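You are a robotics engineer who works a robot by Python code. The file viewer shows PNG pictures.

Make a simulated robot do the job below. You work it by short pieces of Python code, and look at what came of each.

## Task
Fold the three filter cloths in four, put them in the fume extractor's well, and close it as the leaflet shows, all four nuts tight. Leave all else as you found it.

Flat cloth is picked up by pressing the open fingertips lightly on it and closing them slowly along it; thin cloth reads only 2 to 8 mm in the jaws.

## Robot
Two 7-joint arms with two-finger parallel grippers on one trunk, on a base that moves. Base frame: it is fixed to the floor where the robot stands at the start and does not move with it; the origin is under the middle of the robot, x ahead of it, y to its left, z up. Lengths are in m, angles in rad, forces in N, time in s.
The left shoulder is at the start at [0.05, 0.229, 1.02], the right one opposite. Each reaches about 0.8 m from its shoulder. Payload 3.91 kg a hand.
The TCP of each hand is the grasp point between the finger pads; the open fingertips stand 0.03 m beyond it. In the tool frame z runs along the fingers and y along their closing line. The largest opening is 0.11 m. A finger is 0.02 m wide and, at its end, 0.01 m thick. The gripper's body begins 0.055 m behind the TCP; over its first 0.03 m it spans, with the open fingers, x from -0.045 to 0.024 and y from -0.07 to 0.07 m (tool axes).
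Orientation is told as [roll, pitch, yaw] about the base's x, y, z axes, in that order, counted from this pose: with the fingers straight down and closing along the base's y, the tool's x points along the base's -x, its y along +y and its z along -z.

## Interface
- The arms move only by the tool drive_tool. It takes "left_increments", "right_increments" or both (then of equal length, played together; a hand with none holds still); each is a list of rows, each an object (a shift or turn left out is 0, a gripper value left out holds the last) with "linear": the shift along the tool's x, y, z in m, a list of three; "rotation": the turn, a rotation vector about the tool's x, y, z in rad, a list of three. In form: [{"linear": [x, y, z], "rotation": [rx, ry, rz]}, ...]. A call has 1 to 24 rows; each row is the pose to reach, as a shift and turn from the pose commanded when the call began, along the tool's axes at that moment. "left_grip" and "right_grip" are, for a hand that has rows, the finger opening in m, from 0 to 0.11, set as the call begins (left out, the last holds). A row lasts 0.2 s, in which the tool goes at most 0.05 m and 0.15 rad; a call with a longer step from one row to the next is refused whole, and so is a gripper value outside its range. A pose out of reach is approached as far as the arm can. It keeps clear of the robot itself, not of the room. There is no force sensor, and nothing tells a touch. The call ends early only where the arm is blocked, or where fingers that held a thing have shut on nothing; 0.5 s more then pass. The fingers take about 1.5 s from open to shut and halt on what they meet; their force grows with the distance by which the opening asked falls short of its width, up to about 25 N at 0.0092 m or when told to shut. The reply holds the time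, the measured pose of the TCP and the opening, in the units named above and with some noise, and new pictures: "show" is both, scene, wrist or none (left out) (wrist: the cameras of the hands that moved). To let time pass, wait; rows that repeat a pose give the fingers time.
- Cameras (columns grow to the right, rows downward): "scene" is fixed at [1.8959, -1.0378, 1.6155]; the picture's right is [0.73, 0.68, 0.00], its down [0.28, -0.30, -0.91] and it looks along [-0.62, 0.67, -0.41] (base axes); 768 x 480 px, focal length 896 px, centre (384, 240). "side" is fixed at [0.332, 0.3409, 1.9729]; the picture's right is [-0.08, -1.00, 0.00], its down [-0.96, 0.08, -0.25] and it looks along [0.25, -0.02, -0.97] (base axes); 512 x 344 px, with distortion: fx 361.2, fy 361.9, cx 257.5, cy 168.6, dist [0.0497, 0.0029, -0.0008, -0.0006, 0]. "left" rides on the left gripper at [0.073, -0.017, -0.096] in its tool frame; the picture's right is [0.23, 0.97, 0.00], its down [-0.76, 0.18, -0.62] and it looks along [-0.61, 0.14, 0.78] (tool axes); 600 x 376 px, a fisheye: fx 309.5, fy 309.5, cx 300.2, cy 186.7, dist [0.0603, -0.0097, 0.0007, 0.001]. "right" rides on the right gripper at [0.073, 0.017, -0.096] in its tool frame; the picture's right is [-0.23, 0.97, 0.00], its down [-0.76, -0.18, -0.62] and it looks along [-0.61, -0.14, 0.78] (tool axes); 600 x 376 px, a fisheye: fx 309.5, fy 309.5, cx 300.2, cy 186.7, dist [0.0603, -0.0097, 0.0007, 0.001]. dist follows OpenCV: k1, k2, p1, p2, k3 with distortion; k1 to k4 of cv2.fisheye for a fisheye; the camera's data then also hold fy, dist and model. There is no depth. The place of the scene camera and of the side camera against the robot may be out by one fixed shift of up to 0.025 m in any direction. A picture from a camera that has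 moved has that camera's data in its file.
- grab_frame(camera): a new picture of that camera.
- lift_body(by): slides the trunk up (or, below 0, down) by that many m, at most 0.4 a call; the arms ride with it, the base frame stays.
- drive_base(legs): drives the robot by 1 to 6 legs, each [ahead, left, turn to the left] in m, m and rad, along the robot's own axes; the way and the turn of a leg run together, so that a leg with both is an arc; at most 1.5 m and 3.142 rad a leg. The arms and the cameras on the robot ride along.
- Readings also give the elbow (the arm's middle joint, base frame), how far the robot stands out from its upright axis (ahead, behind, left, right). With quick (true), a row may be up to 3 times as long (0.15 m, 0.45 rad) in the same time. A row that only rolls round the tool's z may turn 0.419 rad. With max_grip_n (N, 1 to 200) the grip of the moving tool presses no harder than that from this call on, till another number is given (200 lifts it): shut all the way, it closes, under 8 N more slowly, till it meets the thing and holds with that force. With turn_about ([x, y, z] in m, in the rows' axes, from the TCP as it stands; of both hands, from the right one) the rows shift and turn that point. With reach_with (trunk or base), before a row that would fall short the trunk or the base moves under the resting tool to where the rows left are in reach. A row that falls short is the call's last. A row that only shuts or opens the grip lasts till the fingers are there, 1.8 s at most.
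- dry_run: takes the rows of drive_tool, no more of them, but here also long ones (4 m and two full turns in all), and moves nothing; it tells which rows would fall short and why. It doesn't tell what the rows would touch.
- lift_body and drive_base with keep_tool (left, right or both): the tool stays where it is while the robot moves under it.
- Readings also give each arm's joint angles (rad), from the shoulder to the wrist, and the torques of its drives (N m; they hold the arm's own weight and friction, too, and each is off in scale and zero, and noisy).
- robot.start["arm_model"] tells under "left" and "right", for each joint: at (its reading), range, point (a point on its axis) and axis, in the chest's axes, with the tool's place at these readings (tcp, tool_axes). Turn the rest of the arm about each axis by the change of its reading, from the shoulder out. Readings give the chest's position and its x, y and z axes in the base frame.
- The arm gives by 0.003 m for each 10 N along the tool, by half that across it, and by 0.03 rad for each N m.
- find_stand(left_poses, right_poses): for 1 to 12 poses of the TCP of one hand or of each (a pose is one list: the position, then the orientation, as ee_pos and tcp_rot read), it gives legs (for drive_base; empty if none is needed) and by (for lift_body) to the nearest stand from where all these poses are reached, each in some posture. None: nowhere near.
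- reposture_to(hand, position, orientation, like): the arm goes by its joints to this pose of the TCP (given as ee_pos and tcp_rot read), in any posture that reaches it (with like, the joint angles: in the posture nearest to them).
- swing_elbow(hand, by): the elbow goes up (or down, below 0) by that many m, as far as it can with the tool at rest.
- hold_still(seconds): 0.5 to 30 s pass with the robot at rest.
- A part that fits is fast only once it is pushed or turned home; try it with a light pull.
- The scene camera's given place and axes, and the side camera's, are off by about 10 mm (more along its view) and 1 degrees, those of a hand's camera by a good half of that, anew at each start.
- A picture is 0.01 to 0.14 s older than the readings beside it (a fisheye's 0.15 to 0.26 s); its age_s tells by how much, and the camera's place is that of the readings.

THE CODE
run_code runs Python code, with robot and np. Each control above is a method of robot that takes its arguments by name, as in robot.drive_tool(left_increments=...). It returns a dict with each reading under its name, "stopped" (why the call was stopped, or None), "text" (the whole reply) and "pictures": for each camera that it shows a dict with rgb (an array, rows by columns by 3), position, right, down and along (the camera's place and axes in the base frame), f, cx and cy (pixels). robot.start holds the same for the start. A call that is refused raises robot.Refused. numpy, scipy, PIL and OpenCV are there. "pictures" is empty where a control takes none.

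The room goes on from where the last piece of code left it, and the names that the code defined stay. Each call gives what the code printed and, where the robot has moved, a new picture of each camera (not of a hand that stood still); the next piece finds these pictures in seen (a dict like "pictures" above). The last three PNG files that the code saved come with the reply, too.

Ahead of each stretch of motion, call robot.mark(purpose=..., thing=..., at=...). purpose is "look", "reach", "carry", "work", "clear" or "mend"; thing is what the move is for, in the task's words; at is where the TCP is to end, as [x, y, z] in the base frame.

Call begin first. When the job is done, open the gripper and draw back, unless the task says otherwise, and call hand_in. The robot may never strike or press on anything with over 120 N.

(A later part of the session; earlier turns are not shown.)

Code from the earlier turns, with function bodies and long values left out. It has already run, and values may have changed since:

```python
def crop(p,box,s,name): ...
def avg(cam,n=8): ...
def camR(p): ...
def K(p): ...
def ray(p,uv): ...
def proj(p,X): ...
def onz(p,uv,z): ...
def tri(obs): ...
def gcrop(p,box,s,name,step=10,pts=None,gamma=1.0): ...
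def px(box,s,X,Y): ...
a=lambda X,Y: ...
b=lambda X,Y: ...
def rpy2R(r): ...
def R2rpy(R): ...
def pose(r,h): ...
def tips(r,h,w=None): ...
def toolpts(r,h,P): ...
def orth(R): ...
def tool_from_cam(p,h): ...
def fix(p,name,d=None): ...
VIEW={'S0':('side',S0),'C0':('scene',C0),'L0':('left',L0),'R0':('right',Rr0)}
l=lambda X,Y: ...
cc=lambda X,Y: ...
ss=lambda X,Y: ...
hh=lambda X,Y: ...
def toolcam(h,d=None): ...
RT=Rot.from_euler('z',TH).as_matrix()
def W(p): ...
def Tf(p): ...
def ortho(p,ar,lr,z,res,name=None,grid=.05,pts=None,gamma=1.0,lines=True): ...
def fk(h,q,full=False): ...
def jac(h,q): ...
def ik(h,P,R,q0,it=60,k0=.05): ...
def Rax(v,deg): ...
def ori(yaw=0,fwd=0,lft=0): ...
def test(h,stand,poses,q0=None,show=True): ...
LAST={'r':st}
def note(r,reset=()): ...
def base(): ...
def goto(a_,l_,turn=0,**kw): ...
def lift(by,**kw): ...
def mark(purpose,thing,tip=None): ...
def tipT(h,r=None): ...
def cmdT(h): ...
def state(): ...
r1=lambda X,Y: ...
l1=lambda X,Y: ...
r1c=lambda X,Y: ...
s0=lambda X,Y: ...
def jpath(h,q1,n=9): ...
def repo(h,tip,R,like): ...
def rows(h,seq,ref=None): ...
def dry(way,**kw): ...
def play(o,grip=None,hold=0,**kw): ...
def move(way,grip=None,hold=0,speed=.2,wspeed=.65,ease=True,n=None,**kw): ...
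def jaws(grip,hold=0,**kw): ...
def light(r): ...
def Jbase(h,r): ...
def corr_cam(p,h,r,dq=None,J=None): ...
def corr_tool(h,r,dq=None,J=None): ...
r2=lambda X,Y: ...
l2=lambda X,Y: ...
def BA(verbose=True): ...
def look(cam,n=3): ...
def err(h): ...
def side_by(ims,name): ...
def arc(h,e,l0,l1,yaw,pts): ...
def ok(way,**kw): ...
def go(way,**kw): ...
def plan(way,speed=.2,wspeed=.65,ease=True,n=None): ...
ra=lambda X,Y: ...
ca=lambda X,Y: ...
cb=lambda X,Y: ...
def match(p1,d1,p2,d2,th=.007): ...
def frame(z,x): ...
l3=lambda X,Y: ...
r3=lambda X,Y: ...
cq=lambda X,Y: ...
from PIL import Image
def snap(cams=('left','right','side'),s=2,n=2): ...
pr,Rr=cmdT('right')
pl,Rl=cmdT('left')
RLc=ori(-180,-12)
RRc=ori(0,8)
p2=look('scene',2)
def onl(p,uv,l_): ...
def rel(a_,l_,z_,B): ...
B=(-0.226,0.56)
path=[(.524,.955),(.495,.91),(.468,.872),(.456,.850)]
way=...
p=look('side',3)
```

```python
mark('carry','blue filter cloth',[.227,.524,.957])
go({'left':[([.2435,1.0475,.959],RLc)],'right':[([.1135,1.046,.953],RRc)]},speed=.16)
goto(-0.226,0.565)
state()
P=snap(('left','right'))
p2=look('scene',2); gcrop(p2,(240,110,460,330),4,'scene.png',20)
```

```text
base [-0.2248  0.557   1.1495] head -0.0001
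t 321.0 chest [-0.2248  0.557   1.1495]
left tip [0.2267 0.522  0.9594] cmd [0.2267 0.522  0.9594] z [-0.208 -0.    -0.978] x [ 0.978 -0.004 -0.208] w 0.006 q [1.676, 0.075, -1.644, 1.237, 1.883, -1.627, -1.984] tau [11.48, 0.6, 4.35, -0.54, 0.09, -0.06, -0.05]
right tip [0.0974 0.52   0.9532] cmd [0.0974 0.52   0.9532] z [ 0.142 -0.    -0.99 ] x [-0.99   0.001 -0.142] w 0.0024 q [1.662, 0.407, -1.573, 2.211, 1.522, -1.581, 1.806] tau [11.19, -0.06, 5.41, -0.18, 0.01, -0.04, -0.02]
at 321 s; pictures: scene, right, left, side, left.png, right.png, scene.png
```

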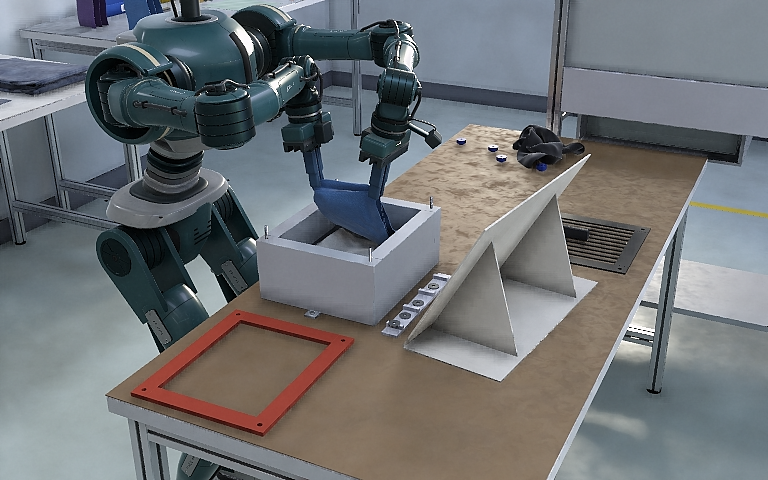

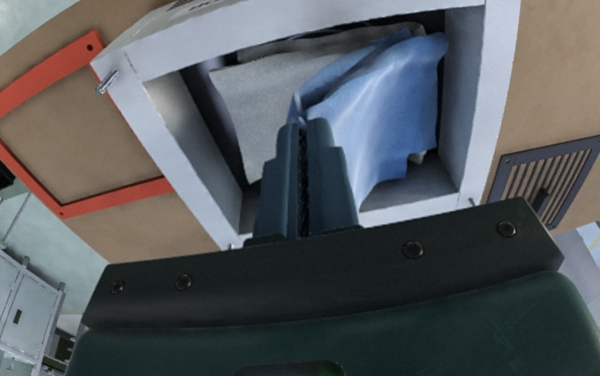

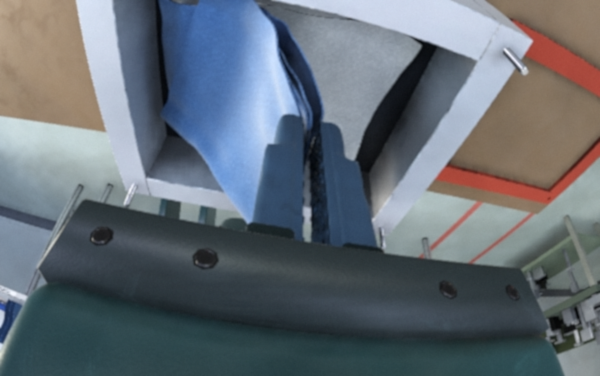

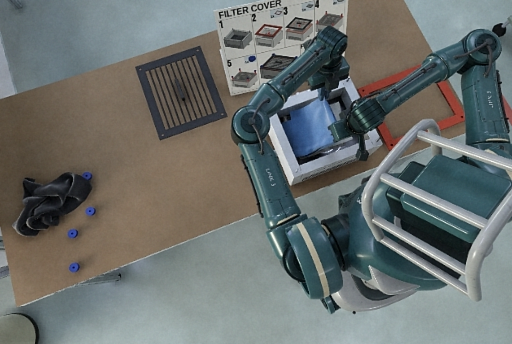

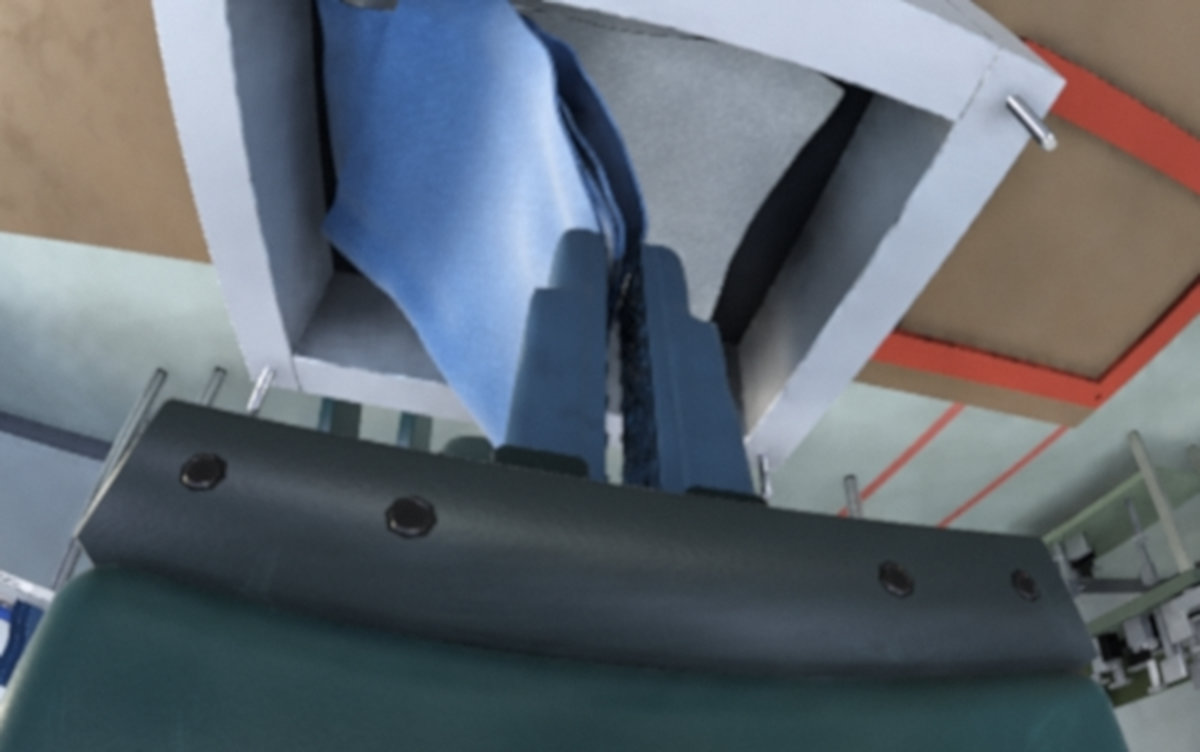

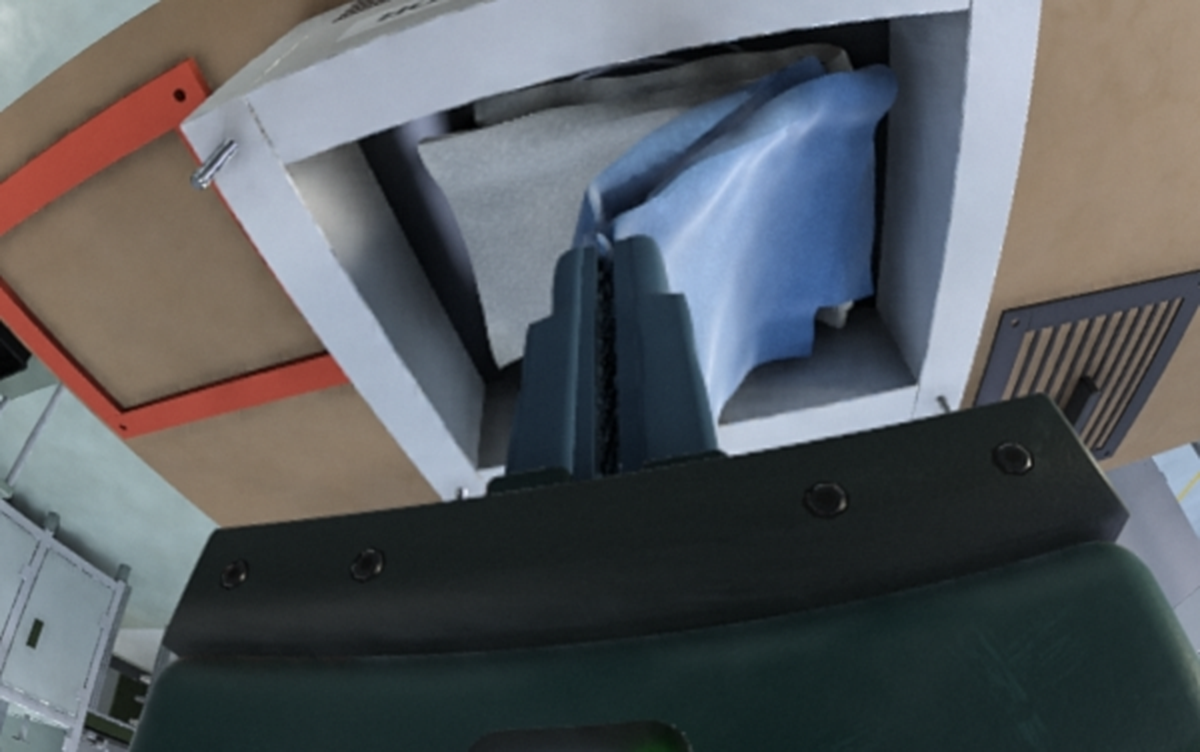

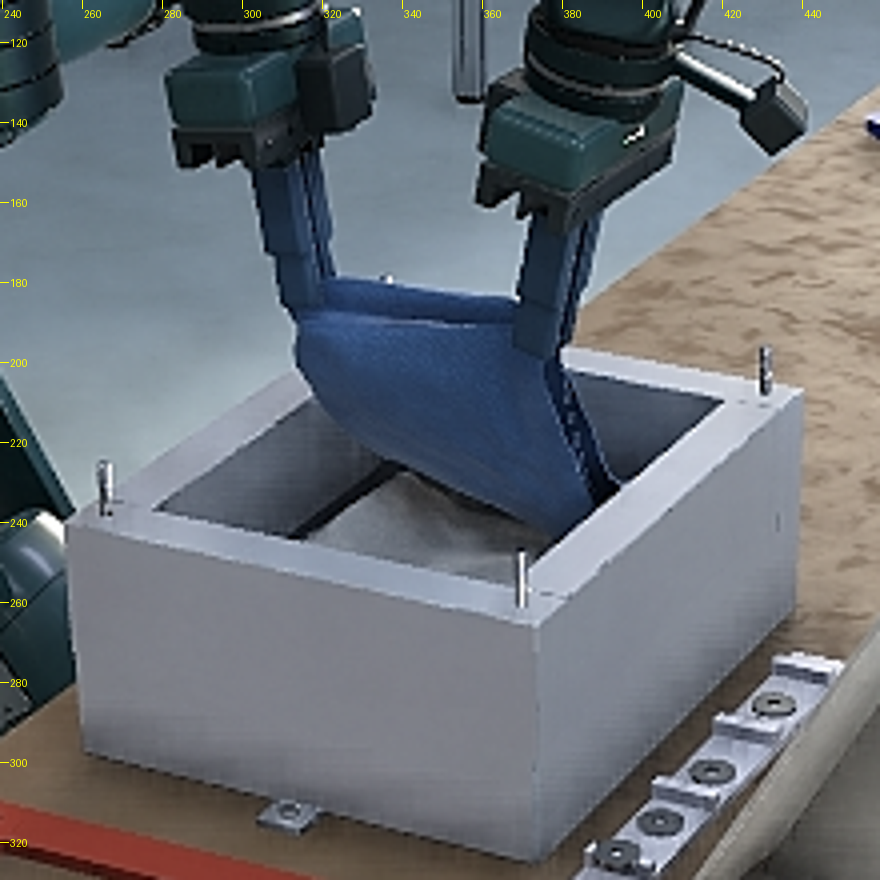

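```python
KEEP={'L6':(P['left'],LAST['r']),'R6':(P['right'],LAST['r'])}
try: print(type(VIEW['L5']), VIEW['L5'].keys() if isinstance(VIEW['L5'],dict) else len(VIEW['L5']))
except Exception as e: print(e)
eL,eR=err('left'),err('right'); print(eL,eR)
path=[(.495,.912),(.468,.872),(.456,.846)]
way={'left':[(np.array([.2275,l_,z_])-eL,RLc) for l_,z_ in path],'right':[(np.array([.102,l_,z_])-eR,ori(0,t_)) for (l_,z_),t_ in zip(path,(7,5,4))]}
mark('carry','blue filter cloth',[.2275,.456,.846])
go(way,speed=.09)
state()
P=snap(('left','right'))
p=look('side',3); ortho(p,(.0,.35),(.33,.75),.835,.0005,'side.png',lines=False)
```

```text
<class 'tuple'> 2
[-0.0014 -0.0013 -0.002 ] [0.0019 0.0031 0.0035]
t 324.0 chest [-0.225   0.5574  1.1491]
left tip [0.2279 0.4571 0.8479] cmd [0.2289 0.4573 0.848 ] z [-0.209 -0.001 -0.978] x [ 0.978 -0.002 -0.209] w 0.006 q [1.471, -0.175, -1.738, 0.93, 1.772, -1.487, -2.056] tau [11.22, -0.85, 3.55, -0.13, 0.08, -0.07, 0.01]
right tip [0.099  0.453  0.8428] cmd [0.1001 0.4529 0.8425] z [ 0.068  0.    -0.998] x [-0.998 -0.001 -0.068] w 0.0024 q [1.443, 0.649, -1.773, 2.244, 1.246, -1.422, 1.635] tau [10.87, -0.1, 5.14, 1.73, -0.02, -0.05, -0.02]
at 324 s; pictures: scene, right, left, side, left.png, right.png, side.png
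```

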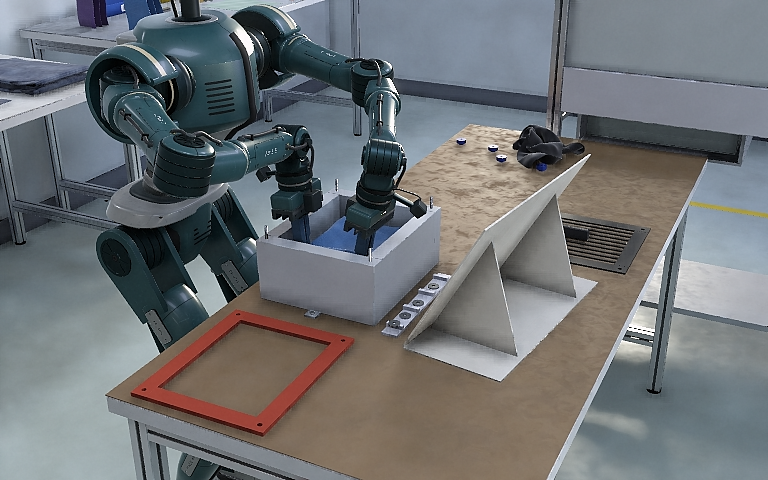

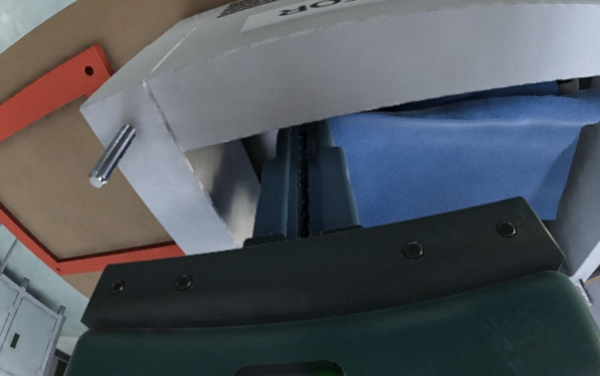

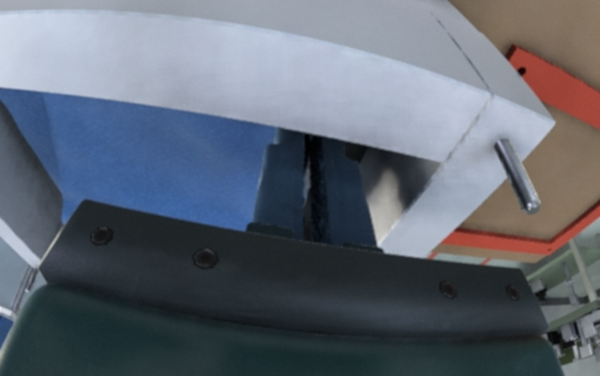

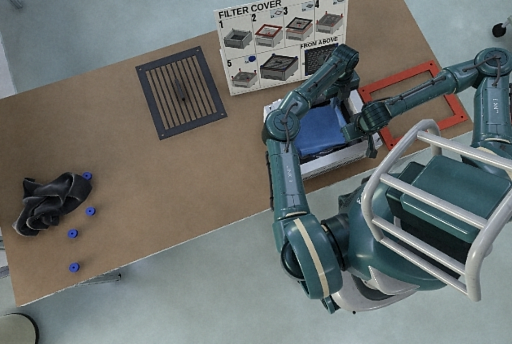

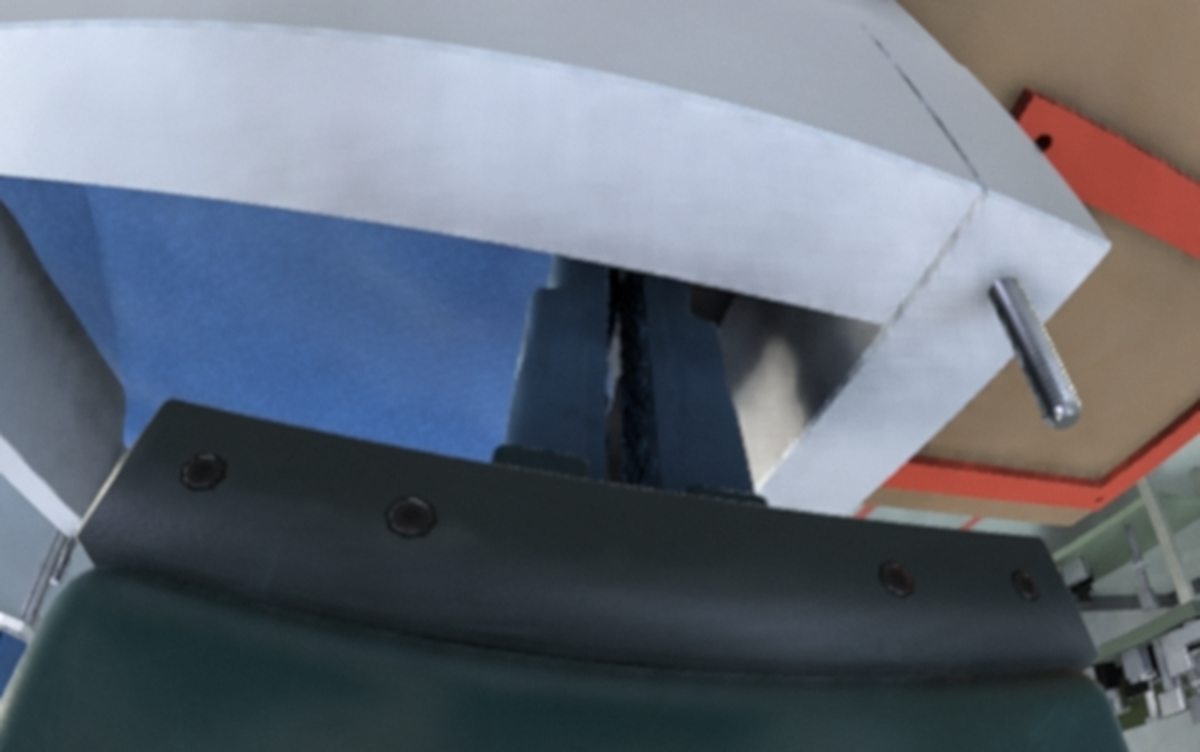

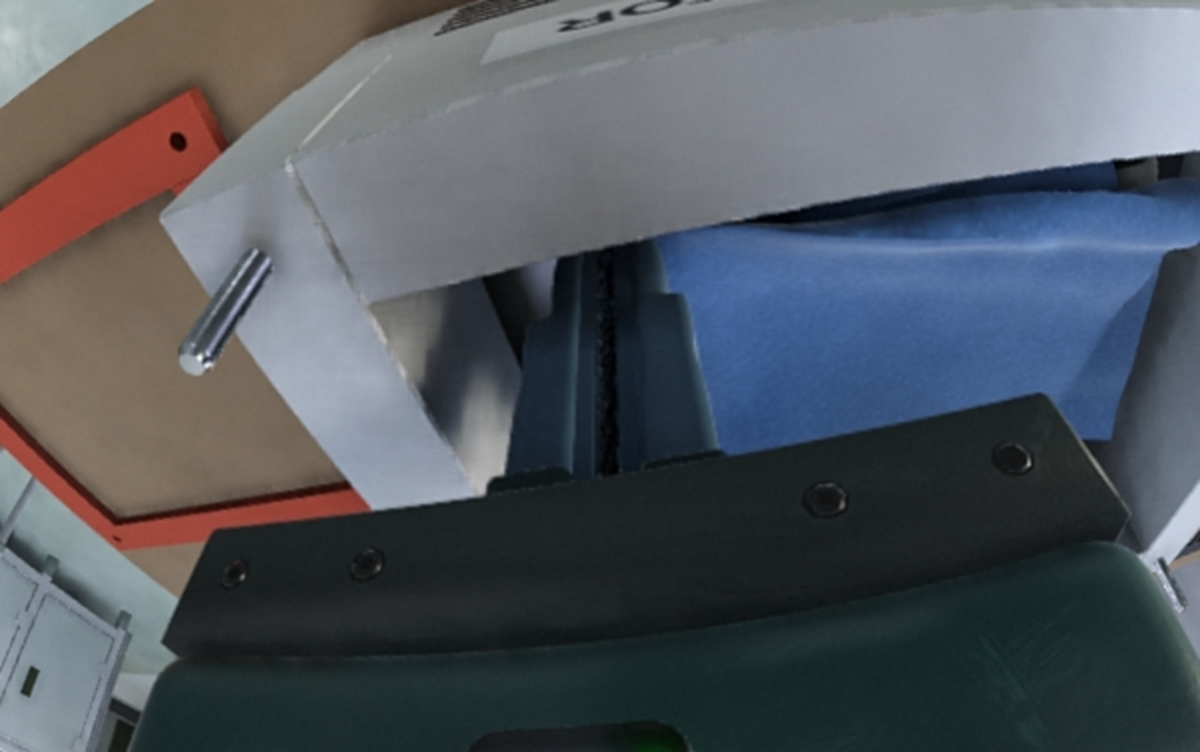

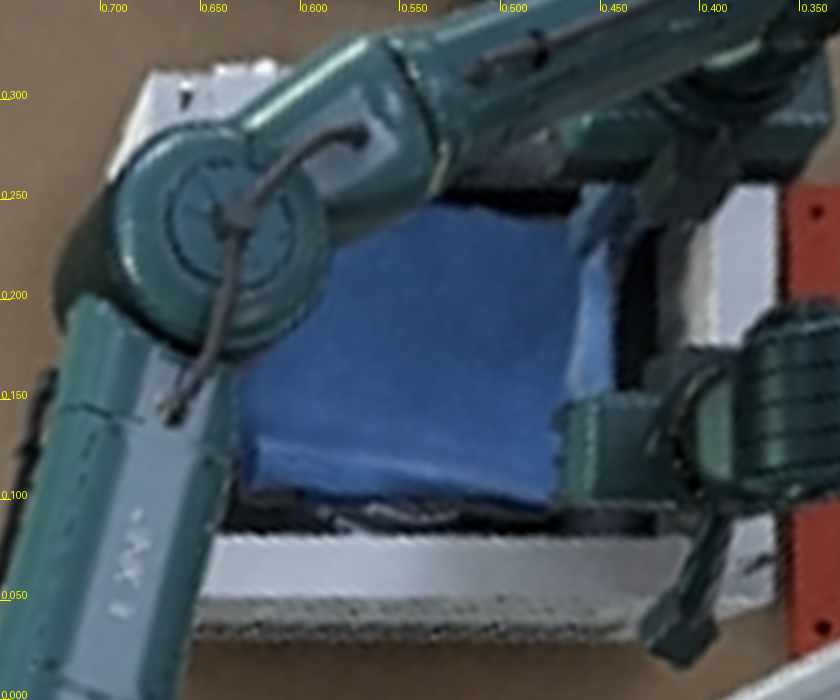

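```python
KEEP['L7']=(P['left'],LAST['r']); KEEP['R7']=(P['right'],LAST['r'])
print([type(x) for x in VIEW['L5']], VIEW['L5'][0] if isinstance(VIEW['L5'][0],str) else list(VIEW['L5'][0].keys()))
VIEW_RAW={h:avg(h,3) for h in ('left','right')}; KEEP['raw7']=(VIEW_RAW,LAST['r'])
pr,Rr=cmdT('right'); pl,Rl=cmdT('left')
mark('clear','blue filter cloth',[.22,.55,.95])
jaws({'left':.019,'right':.017})
way={'left':[(pl+[0,-.003,.02],Rl),(pl+[0,0,.06],Rl),([.205,.55,.95],ori(-150,0))],'right':[(pr+[0,-.003,.02],Rr),(pr+[0,0,.06],Rr),([.07,.40,.97],ori(0,4))]}
go(way,speed=[.05,.1,.18])
state()
P=snap(('left','right'))
p=look('side',3); ortho(p,(.0,.35),(.33,.75),.84,.0005,'side.png',lines=False)
```

```text
[<class 'str'>, <class 'dict'>] left
t 327.3 chest [-0.2251  0.5574  1.149 ]
left tip [0.2044 0.5498 0.95  ] cmd [0.205 0.55  0.95 ] z [ 0.003 -0.005 -1.   ] x [ 0.865  0.501 -0.   ] w 0.0192 q [1.752, 0.236, -1.719, 1.634, 1.74, -1.452, -1.241] tau [10.45, -0.15, 4.54, -1.1, 0.04, -0.14, -0.1]
right tip [0.0696 0.4002 0.9701] cmd [0.07 0.4  0.97] z [ 0.066  0.    -0.998] x [-0.998 -0.    -0.066] w 0.0174 q [1.723, 0.888, -1.546, 2.45, 1.674, -1.587, 1.564] tau [9.47, -0.15, 4.6, -0.72, -0.01, -0.03, -0.04]
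at 327 s; pictures: scene, right, left, side, left.png, right.png, side.png
```

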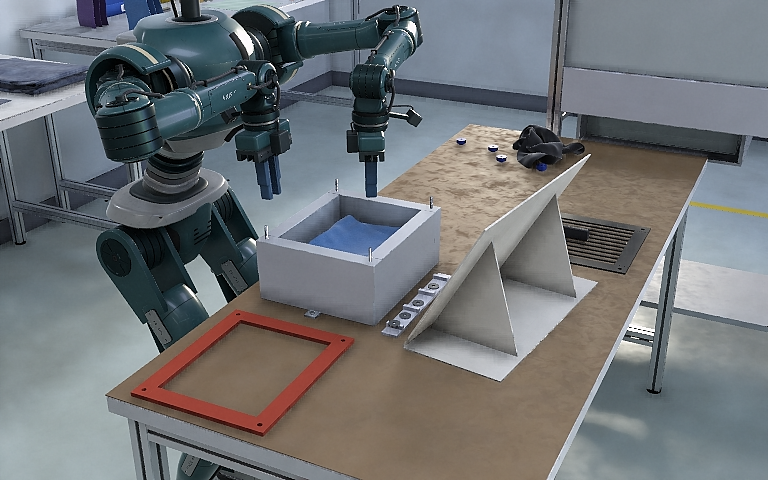

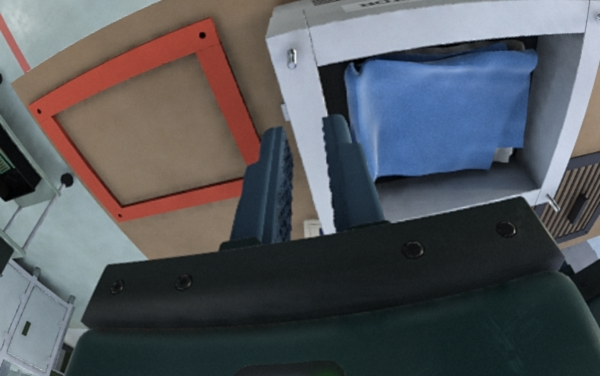

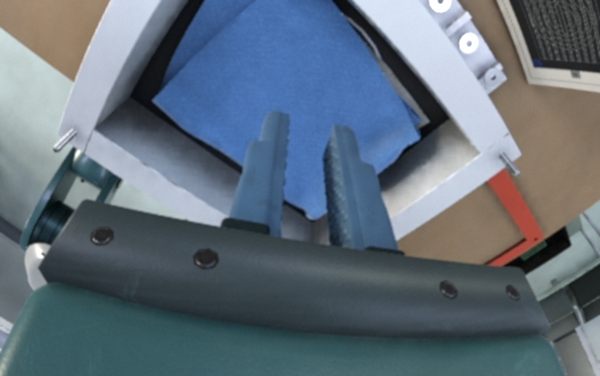

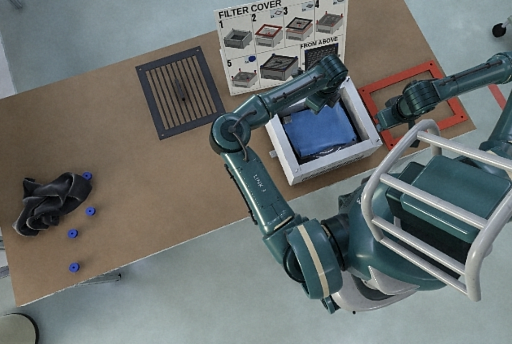

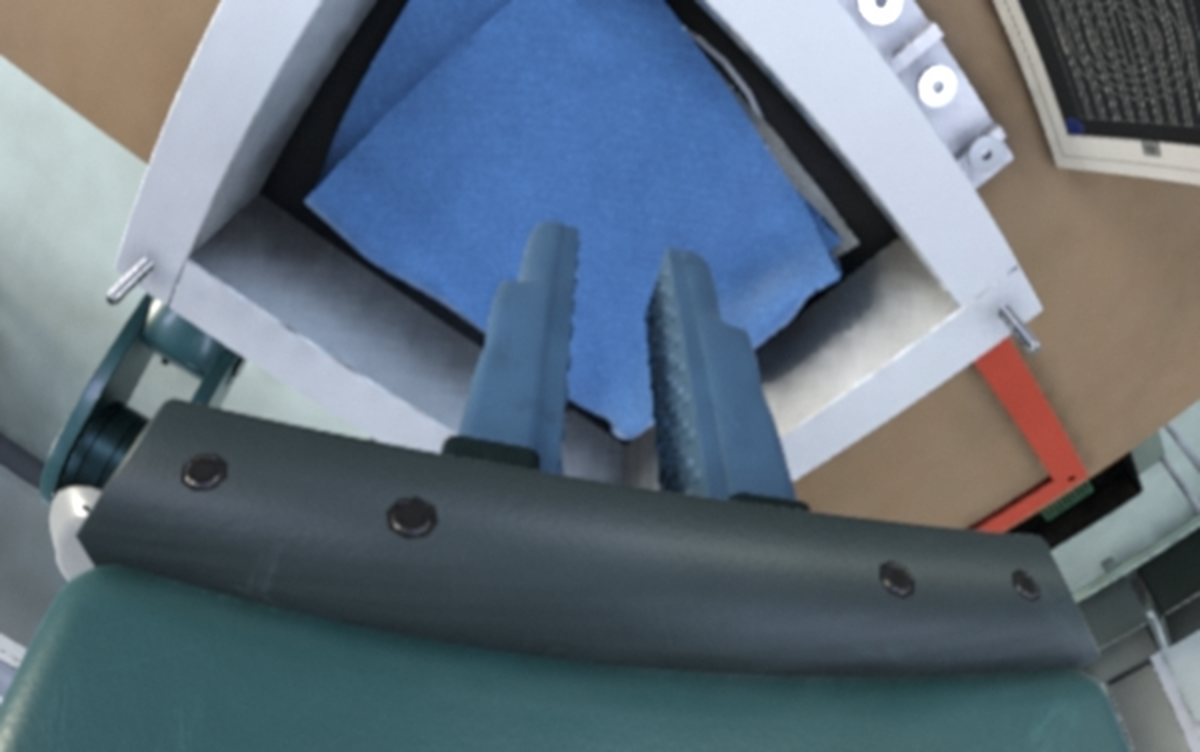

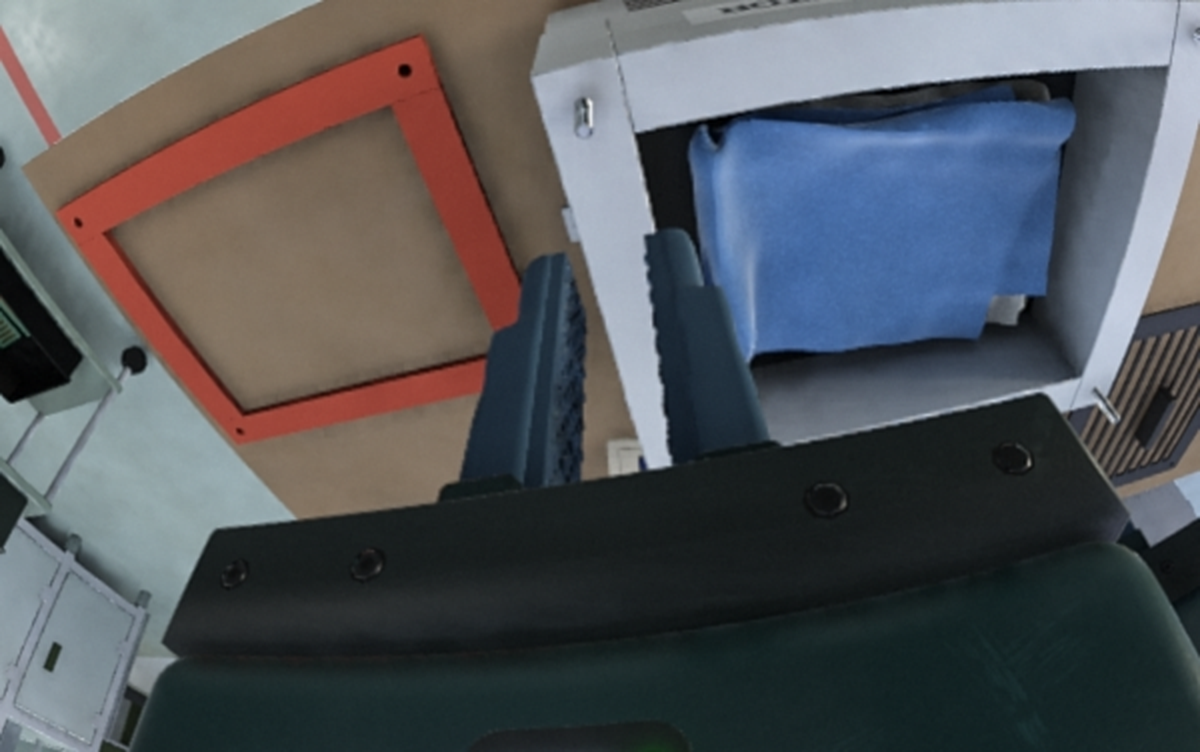

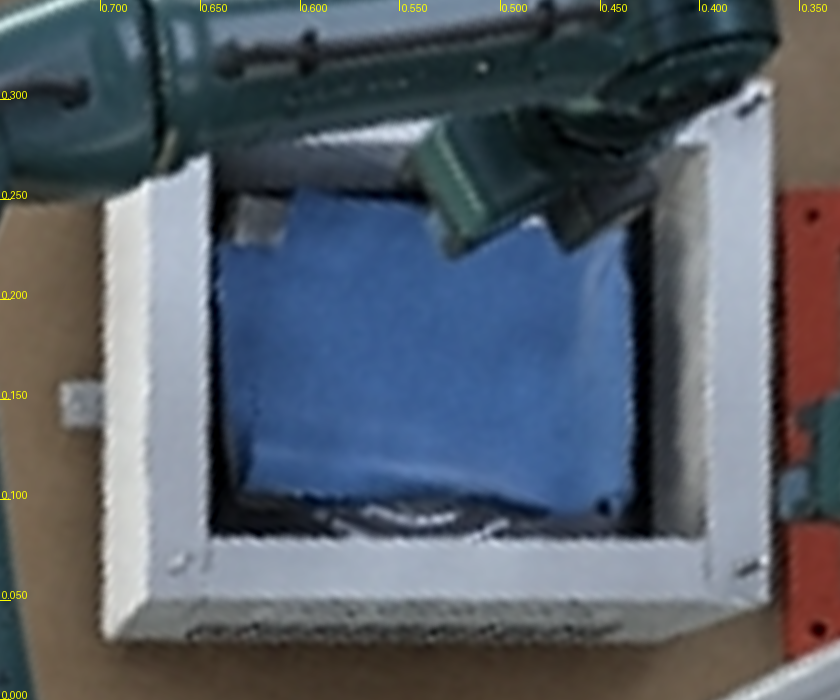

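```python
KEEP['raw8']=({h:avg(h,3) for h in ('left','right')},LAST['r'])
eL=err('left')
t1=np.array([.214,.556,.8335])-eL
mark('work','blue filter cloth',t1+[-.018,.033,0])
go({'left':[(t1+[0,0,.02],ori(-150)),(t1,ori(-150))]},grip={'left':.035},speed=[.15,.03]); state()
```

```text
t 329.2 chest [-0.225   0.5574  1.1495]
left tip [0.2147 0.5565 0.8352] cmd [0.2156 0.5572 0.8354] z [ 0.002 -0.003 -1.   ] x [0.865 0.501 0.   ] w 0.0351 q [1.56, 0.215, -1.857, 1.56, 1.562, -1.279, -1.267] tau [10.27, -0.78, 4.25, -0.26, -0.06, 0.03, -0.04]
right tip [0.0697 0.4002 0.97  ] cmd [0.07 0.4  0.97] z [ 0.066  0.    -0.998] x [-0.998 -0.    -0.066] w 0.0174 q [1.721, 0.888, -1.548, 2.45, 1.672, -1.585, 1.564] tau [8.99, -0.33, 4.47, -0.66, -0.04, 0.0, -0.02]
at 329 s; pictures: scene, left, side
```

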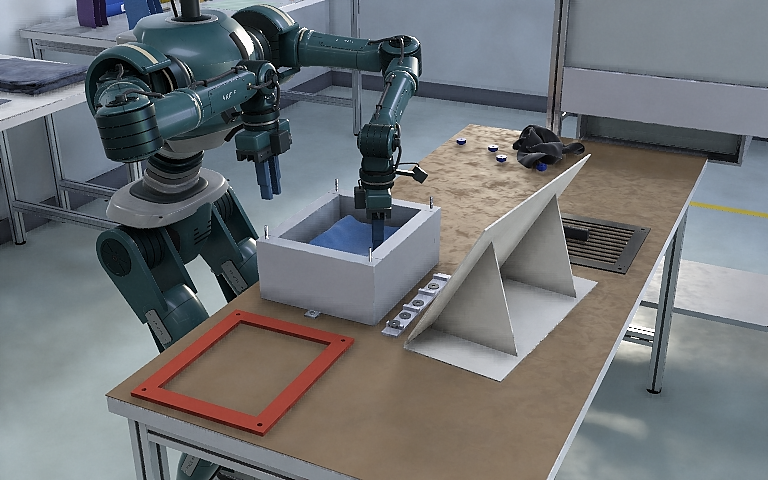

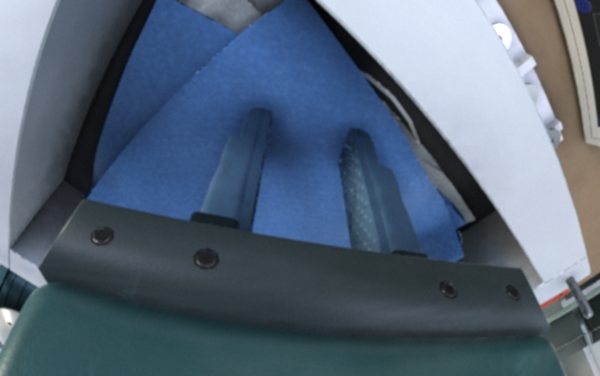

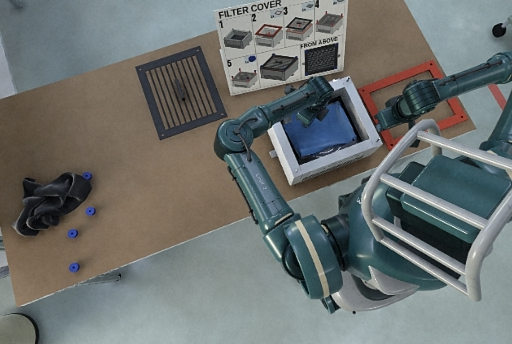

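```python
t1b=t1+[0,0,-.006]
go({'left':[(t1b,ori(-150))]},speed=.03); state()
d_=tipT('left')[0][2]-cmdT('left')[0][2]; print(d_)
dz=-(0.0012-d_) if d_<0.0012 else 0
t2=t1b+[-.017,.031,dz]
go({'left':[(t2,ori(-135))]},speed=.04); state()
P=snap(('left','right'))
```

```text
t 330.0 chest [-0.2253  0.5573  1.1496]
left tip [0.2155 0.5563 0.8313] cmd [0.2156 0.5572 0.8294] z [ 0.005 -0.004 -1.   ] x [0.865 0.501 0.002] w 0.0351 q [1.552, 0.211, -1.861, 1.555, 1.553, -1.272, -1.267] tau [9.43, -0.29, 3.65, 0.28, -0.04, 0.0, -0.04]
right tip [0.0696 0.4002 0.9702] cmd [0.07 0.4  0.97] z [ 0.068 -0.    -0.998] x [-0.998  0.001 -0.068] w 0.0174 q [1.721, 0.888, -1.548, 2.45, 1.672, -1.585, 1.564] tau [8.74, -0.36, 4.48, -0.65, -0.1, 0.01, -0.02]
0.001868062662816361
t 331.7 chest [-0.2253  0.5572  1.1494]
left tip [0.1987 0.5866 0.831 ] cmd [0.1986 0.5882 0.8294] z [ 0.005 -0.002 -1.   ] x [0.708 0.706 0.002] w 0.0351 q [1.576, 0.312, -1.89, 1.695, 1.532, -1.25, -0.97] tau [9.16, 0.86, 2.79, 0.13, 0.05, -0.48, -0.02]
right tip [0.0695 0.4001 0.97  ] cmd [0.07 0.4  0.97] z [ 0.066 -0.    -0.998] x [-0.998  0.001 -0.066] w 0.0174 q [1.721, 0.888, -1.548, 2.45, 1.672, -1.585, 1.564] tau [9.09, -0.6, 4.53, -0.74, -0.04, -0.02, -0.01]
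at 332 s; pictures: scene, left, side, left.png, right.png
```

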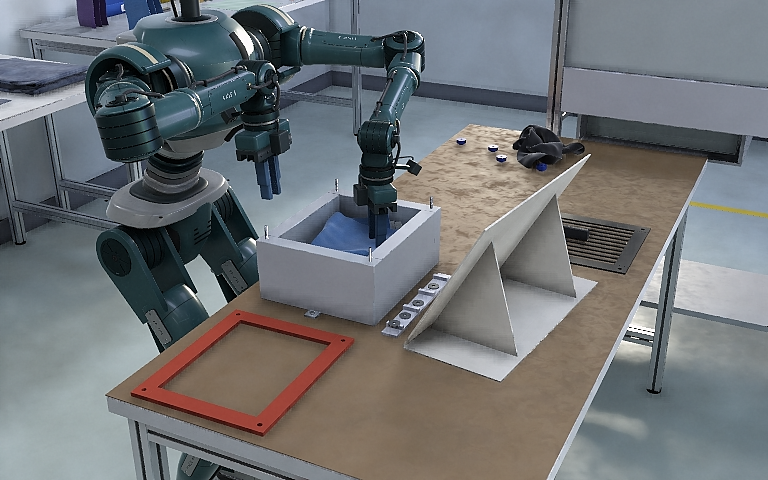

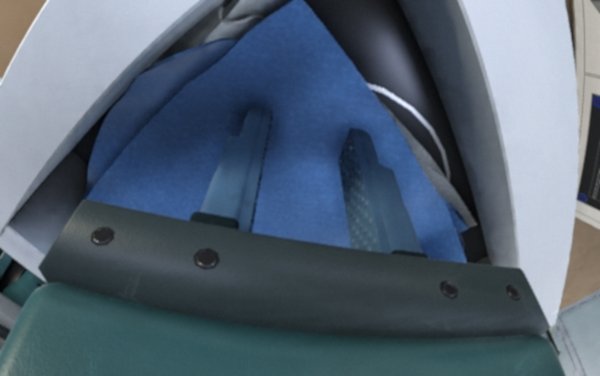

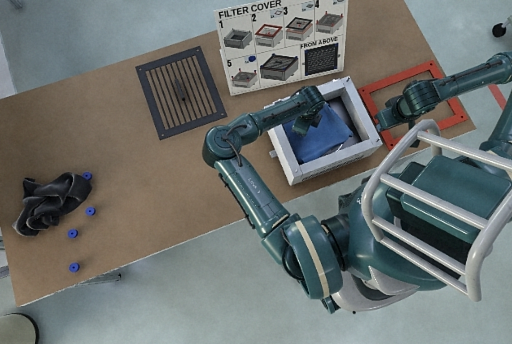

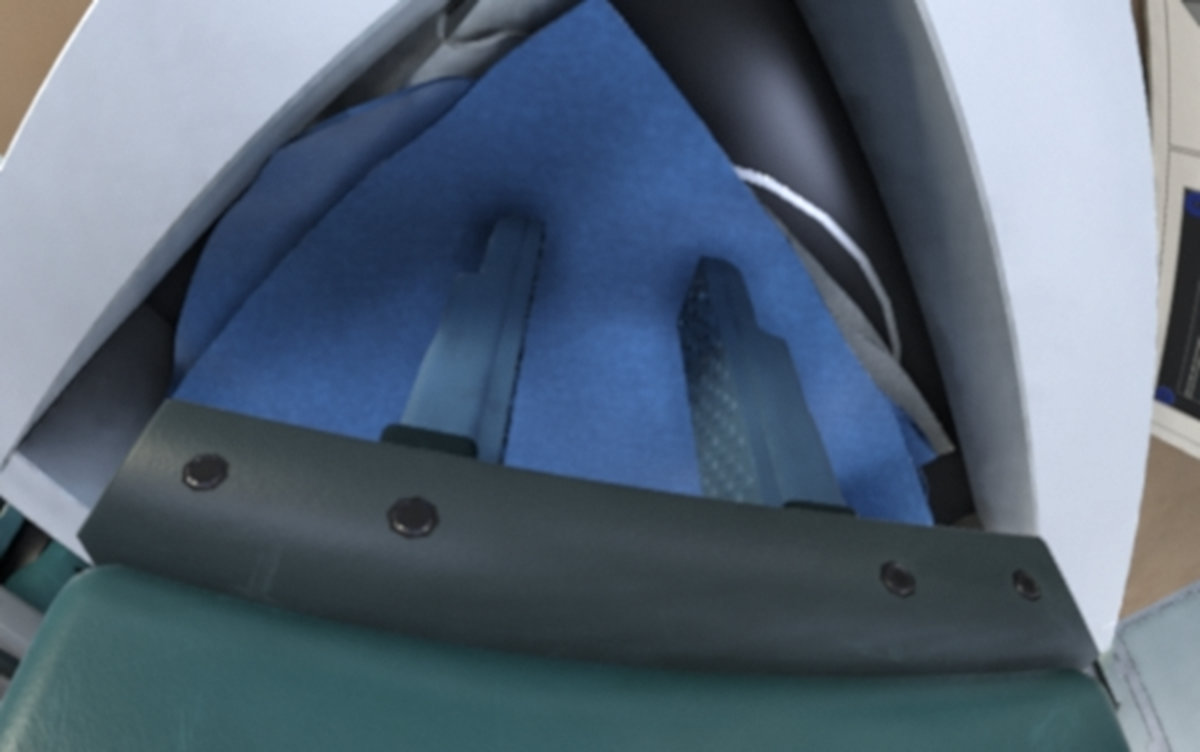

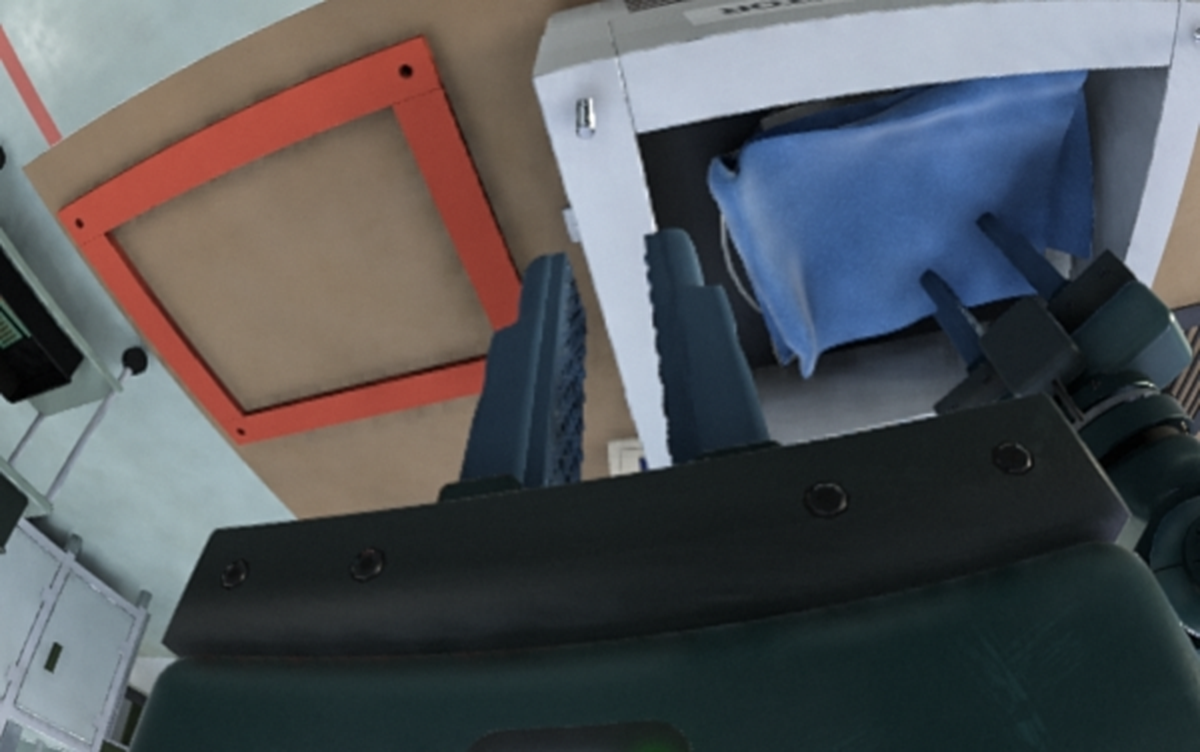

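```python
mark('mend','blue filter cloth',t1b)
go({'left':[(t1b+[.001,-.002,0],ori(-150))]},speed=.04)
P0=snap(('right',)); Image.open('right.png').save('r0.png')
t3=t1+[0,0,.0015]
go({'left':[(t3,ori(-150)),(t3+[-.010,.018,0],ori(-141))]},speed=.03); state()
P=snap(('left','right'))
```

```text
t 334.8 chest [-0.2251  0.5575  1.1492]
left tip [0.2049 0.5745 0.8367] cmd [0.2056 0.5752 0.8369] z [ 0.005  0.    -1.   ] x [0.778 0.628 0.004] w 0.0351 q [1.587, 0.272, -1.881, 1.648, 1.557, -1.262, -1.086] tau [10.29, -0.4, 4.7, -0.21, 0.03, -0.15, -0.11]
right tip [0.0698 0.4003 0.9701] cmd [0.07 0.4  0.97] z [ 0.067 -0.    -0.998] x [-0.998  0.001 -0.067] w 0.0174 q [1.723, 0.888, -1.546, 2.45, 1.674, -1.587, 1.564] tau [9.29, -0.56, 4.55, -0.68, -0.06, -0.02, 0.0]
at 335 s; pictures: scene, left, side, r0.png, left.png, right.png
```

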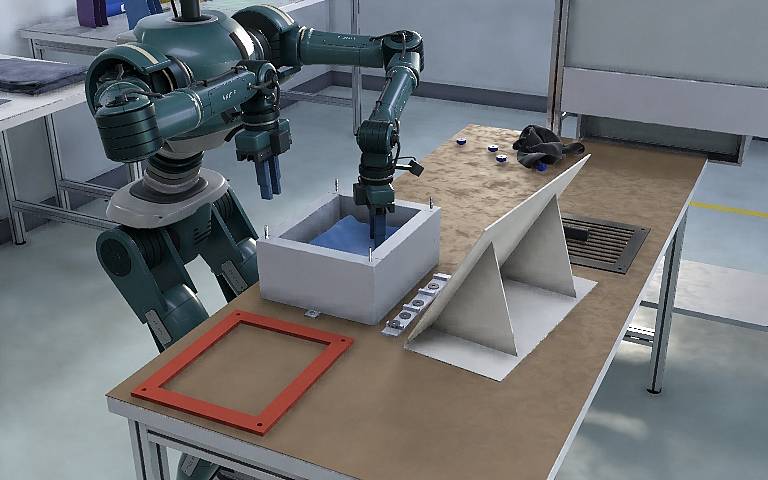

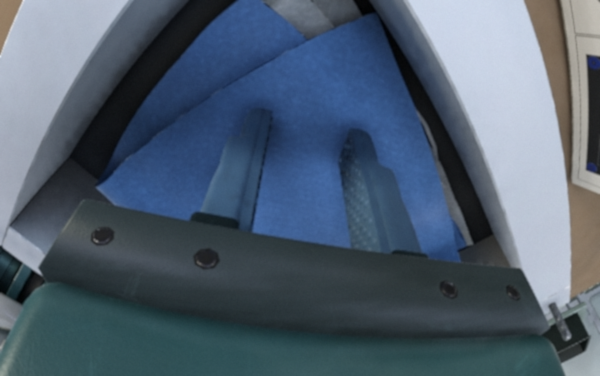

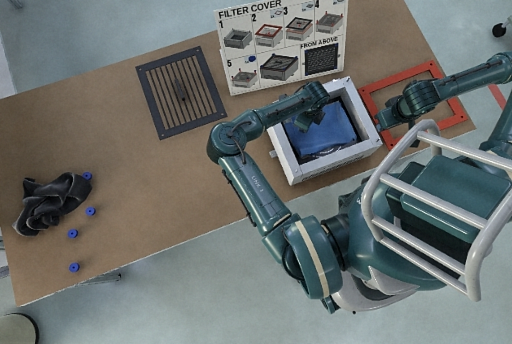

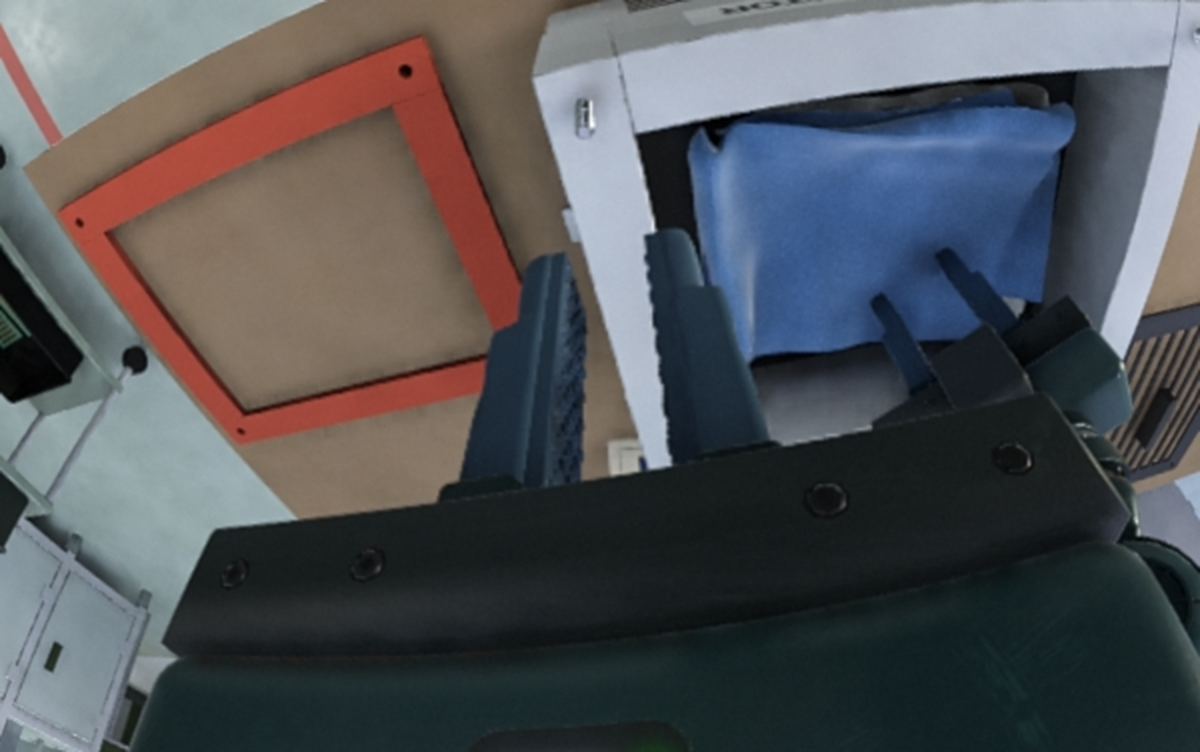

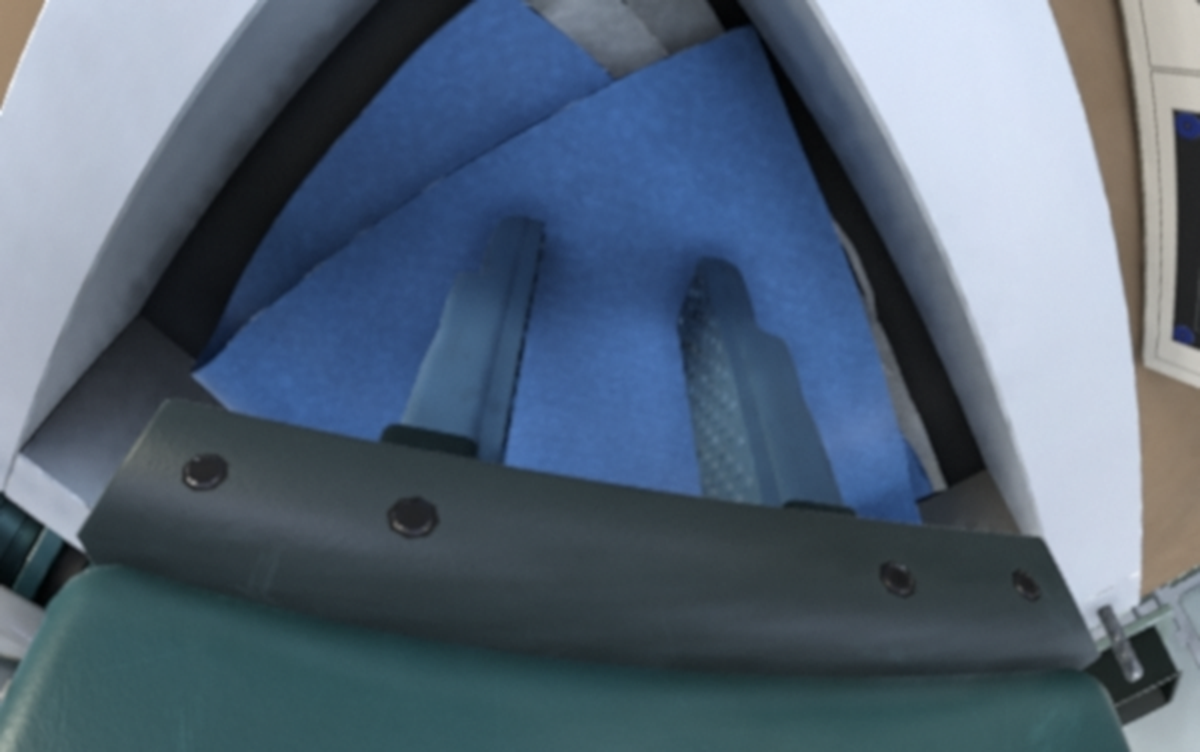

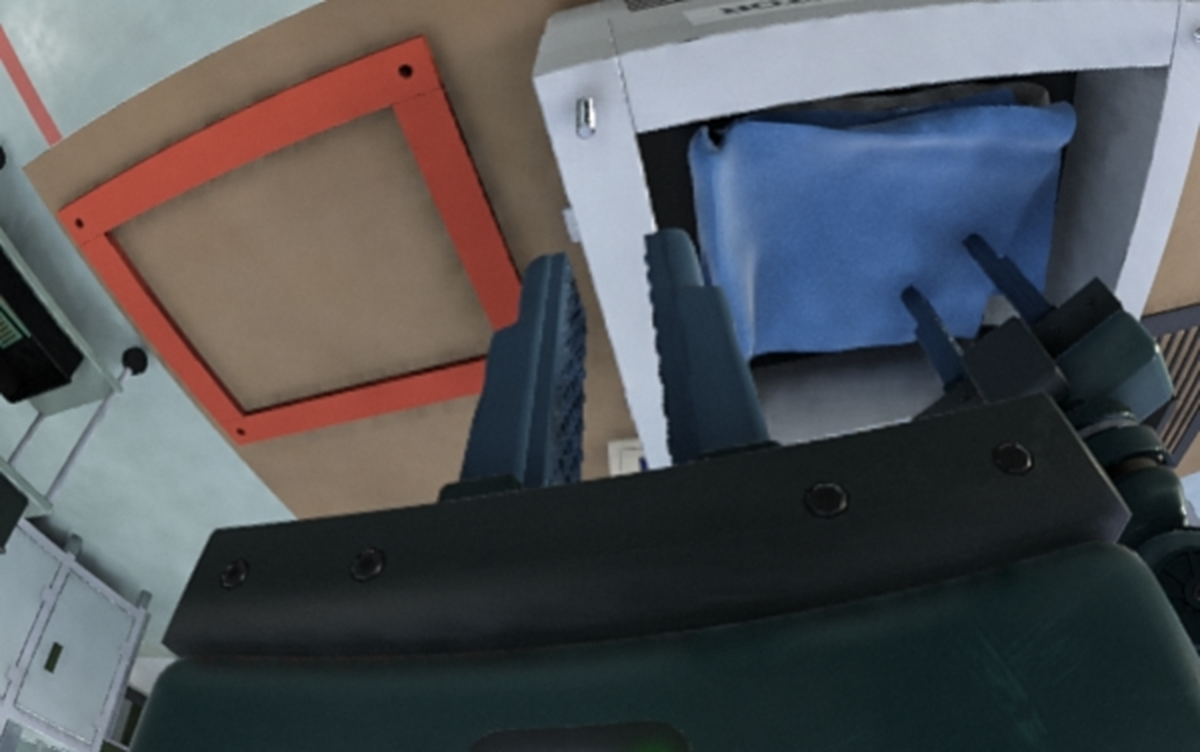

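```python
pl,Rl=cmdT('left'); t4=np.array([pl[0],pl[1],.8328])
mark('work','blue filter cloth',t4+[-.008,.013,0])
go({'left':[(t4,Rl),(t4+[-.008,.013,0],ori(-135))]},speed=.02); state()
P=snap(('left','right'))
```

```text
t 336.4 chest [-0.2252  0.5574  1.1492]
left tip [0.1968 0.5879 0.8331] cmd [0.1976 0.5882 0.8328] z [ 0.003 -0.006 -1.   ] x [ 0.708  0.707 -0.002] w 0.0351 q [1.581, 0.319, -1.888, 1.705, 1.536, -1.251, -0.965] tau [10.58, -0.19, 4.2, 0.23, -0.07, -0.08, 0.0]
right tip [0.0696 0.4002 0.9701] cmd [0.07 0.4  0.97] z [ 0.067 -0.    -0.998] x [-0.998  0.001 -0.067] w 0.0174 q [1.723, 0.888, -1.548, 2.45, 1.674, -1.587, 1.564] tau [9.05, -0.35, 4.52, -0.72, -0.03, 0.0, -0.02]
at 336 s; pictures: scene, left, side, left.png, right.png
```

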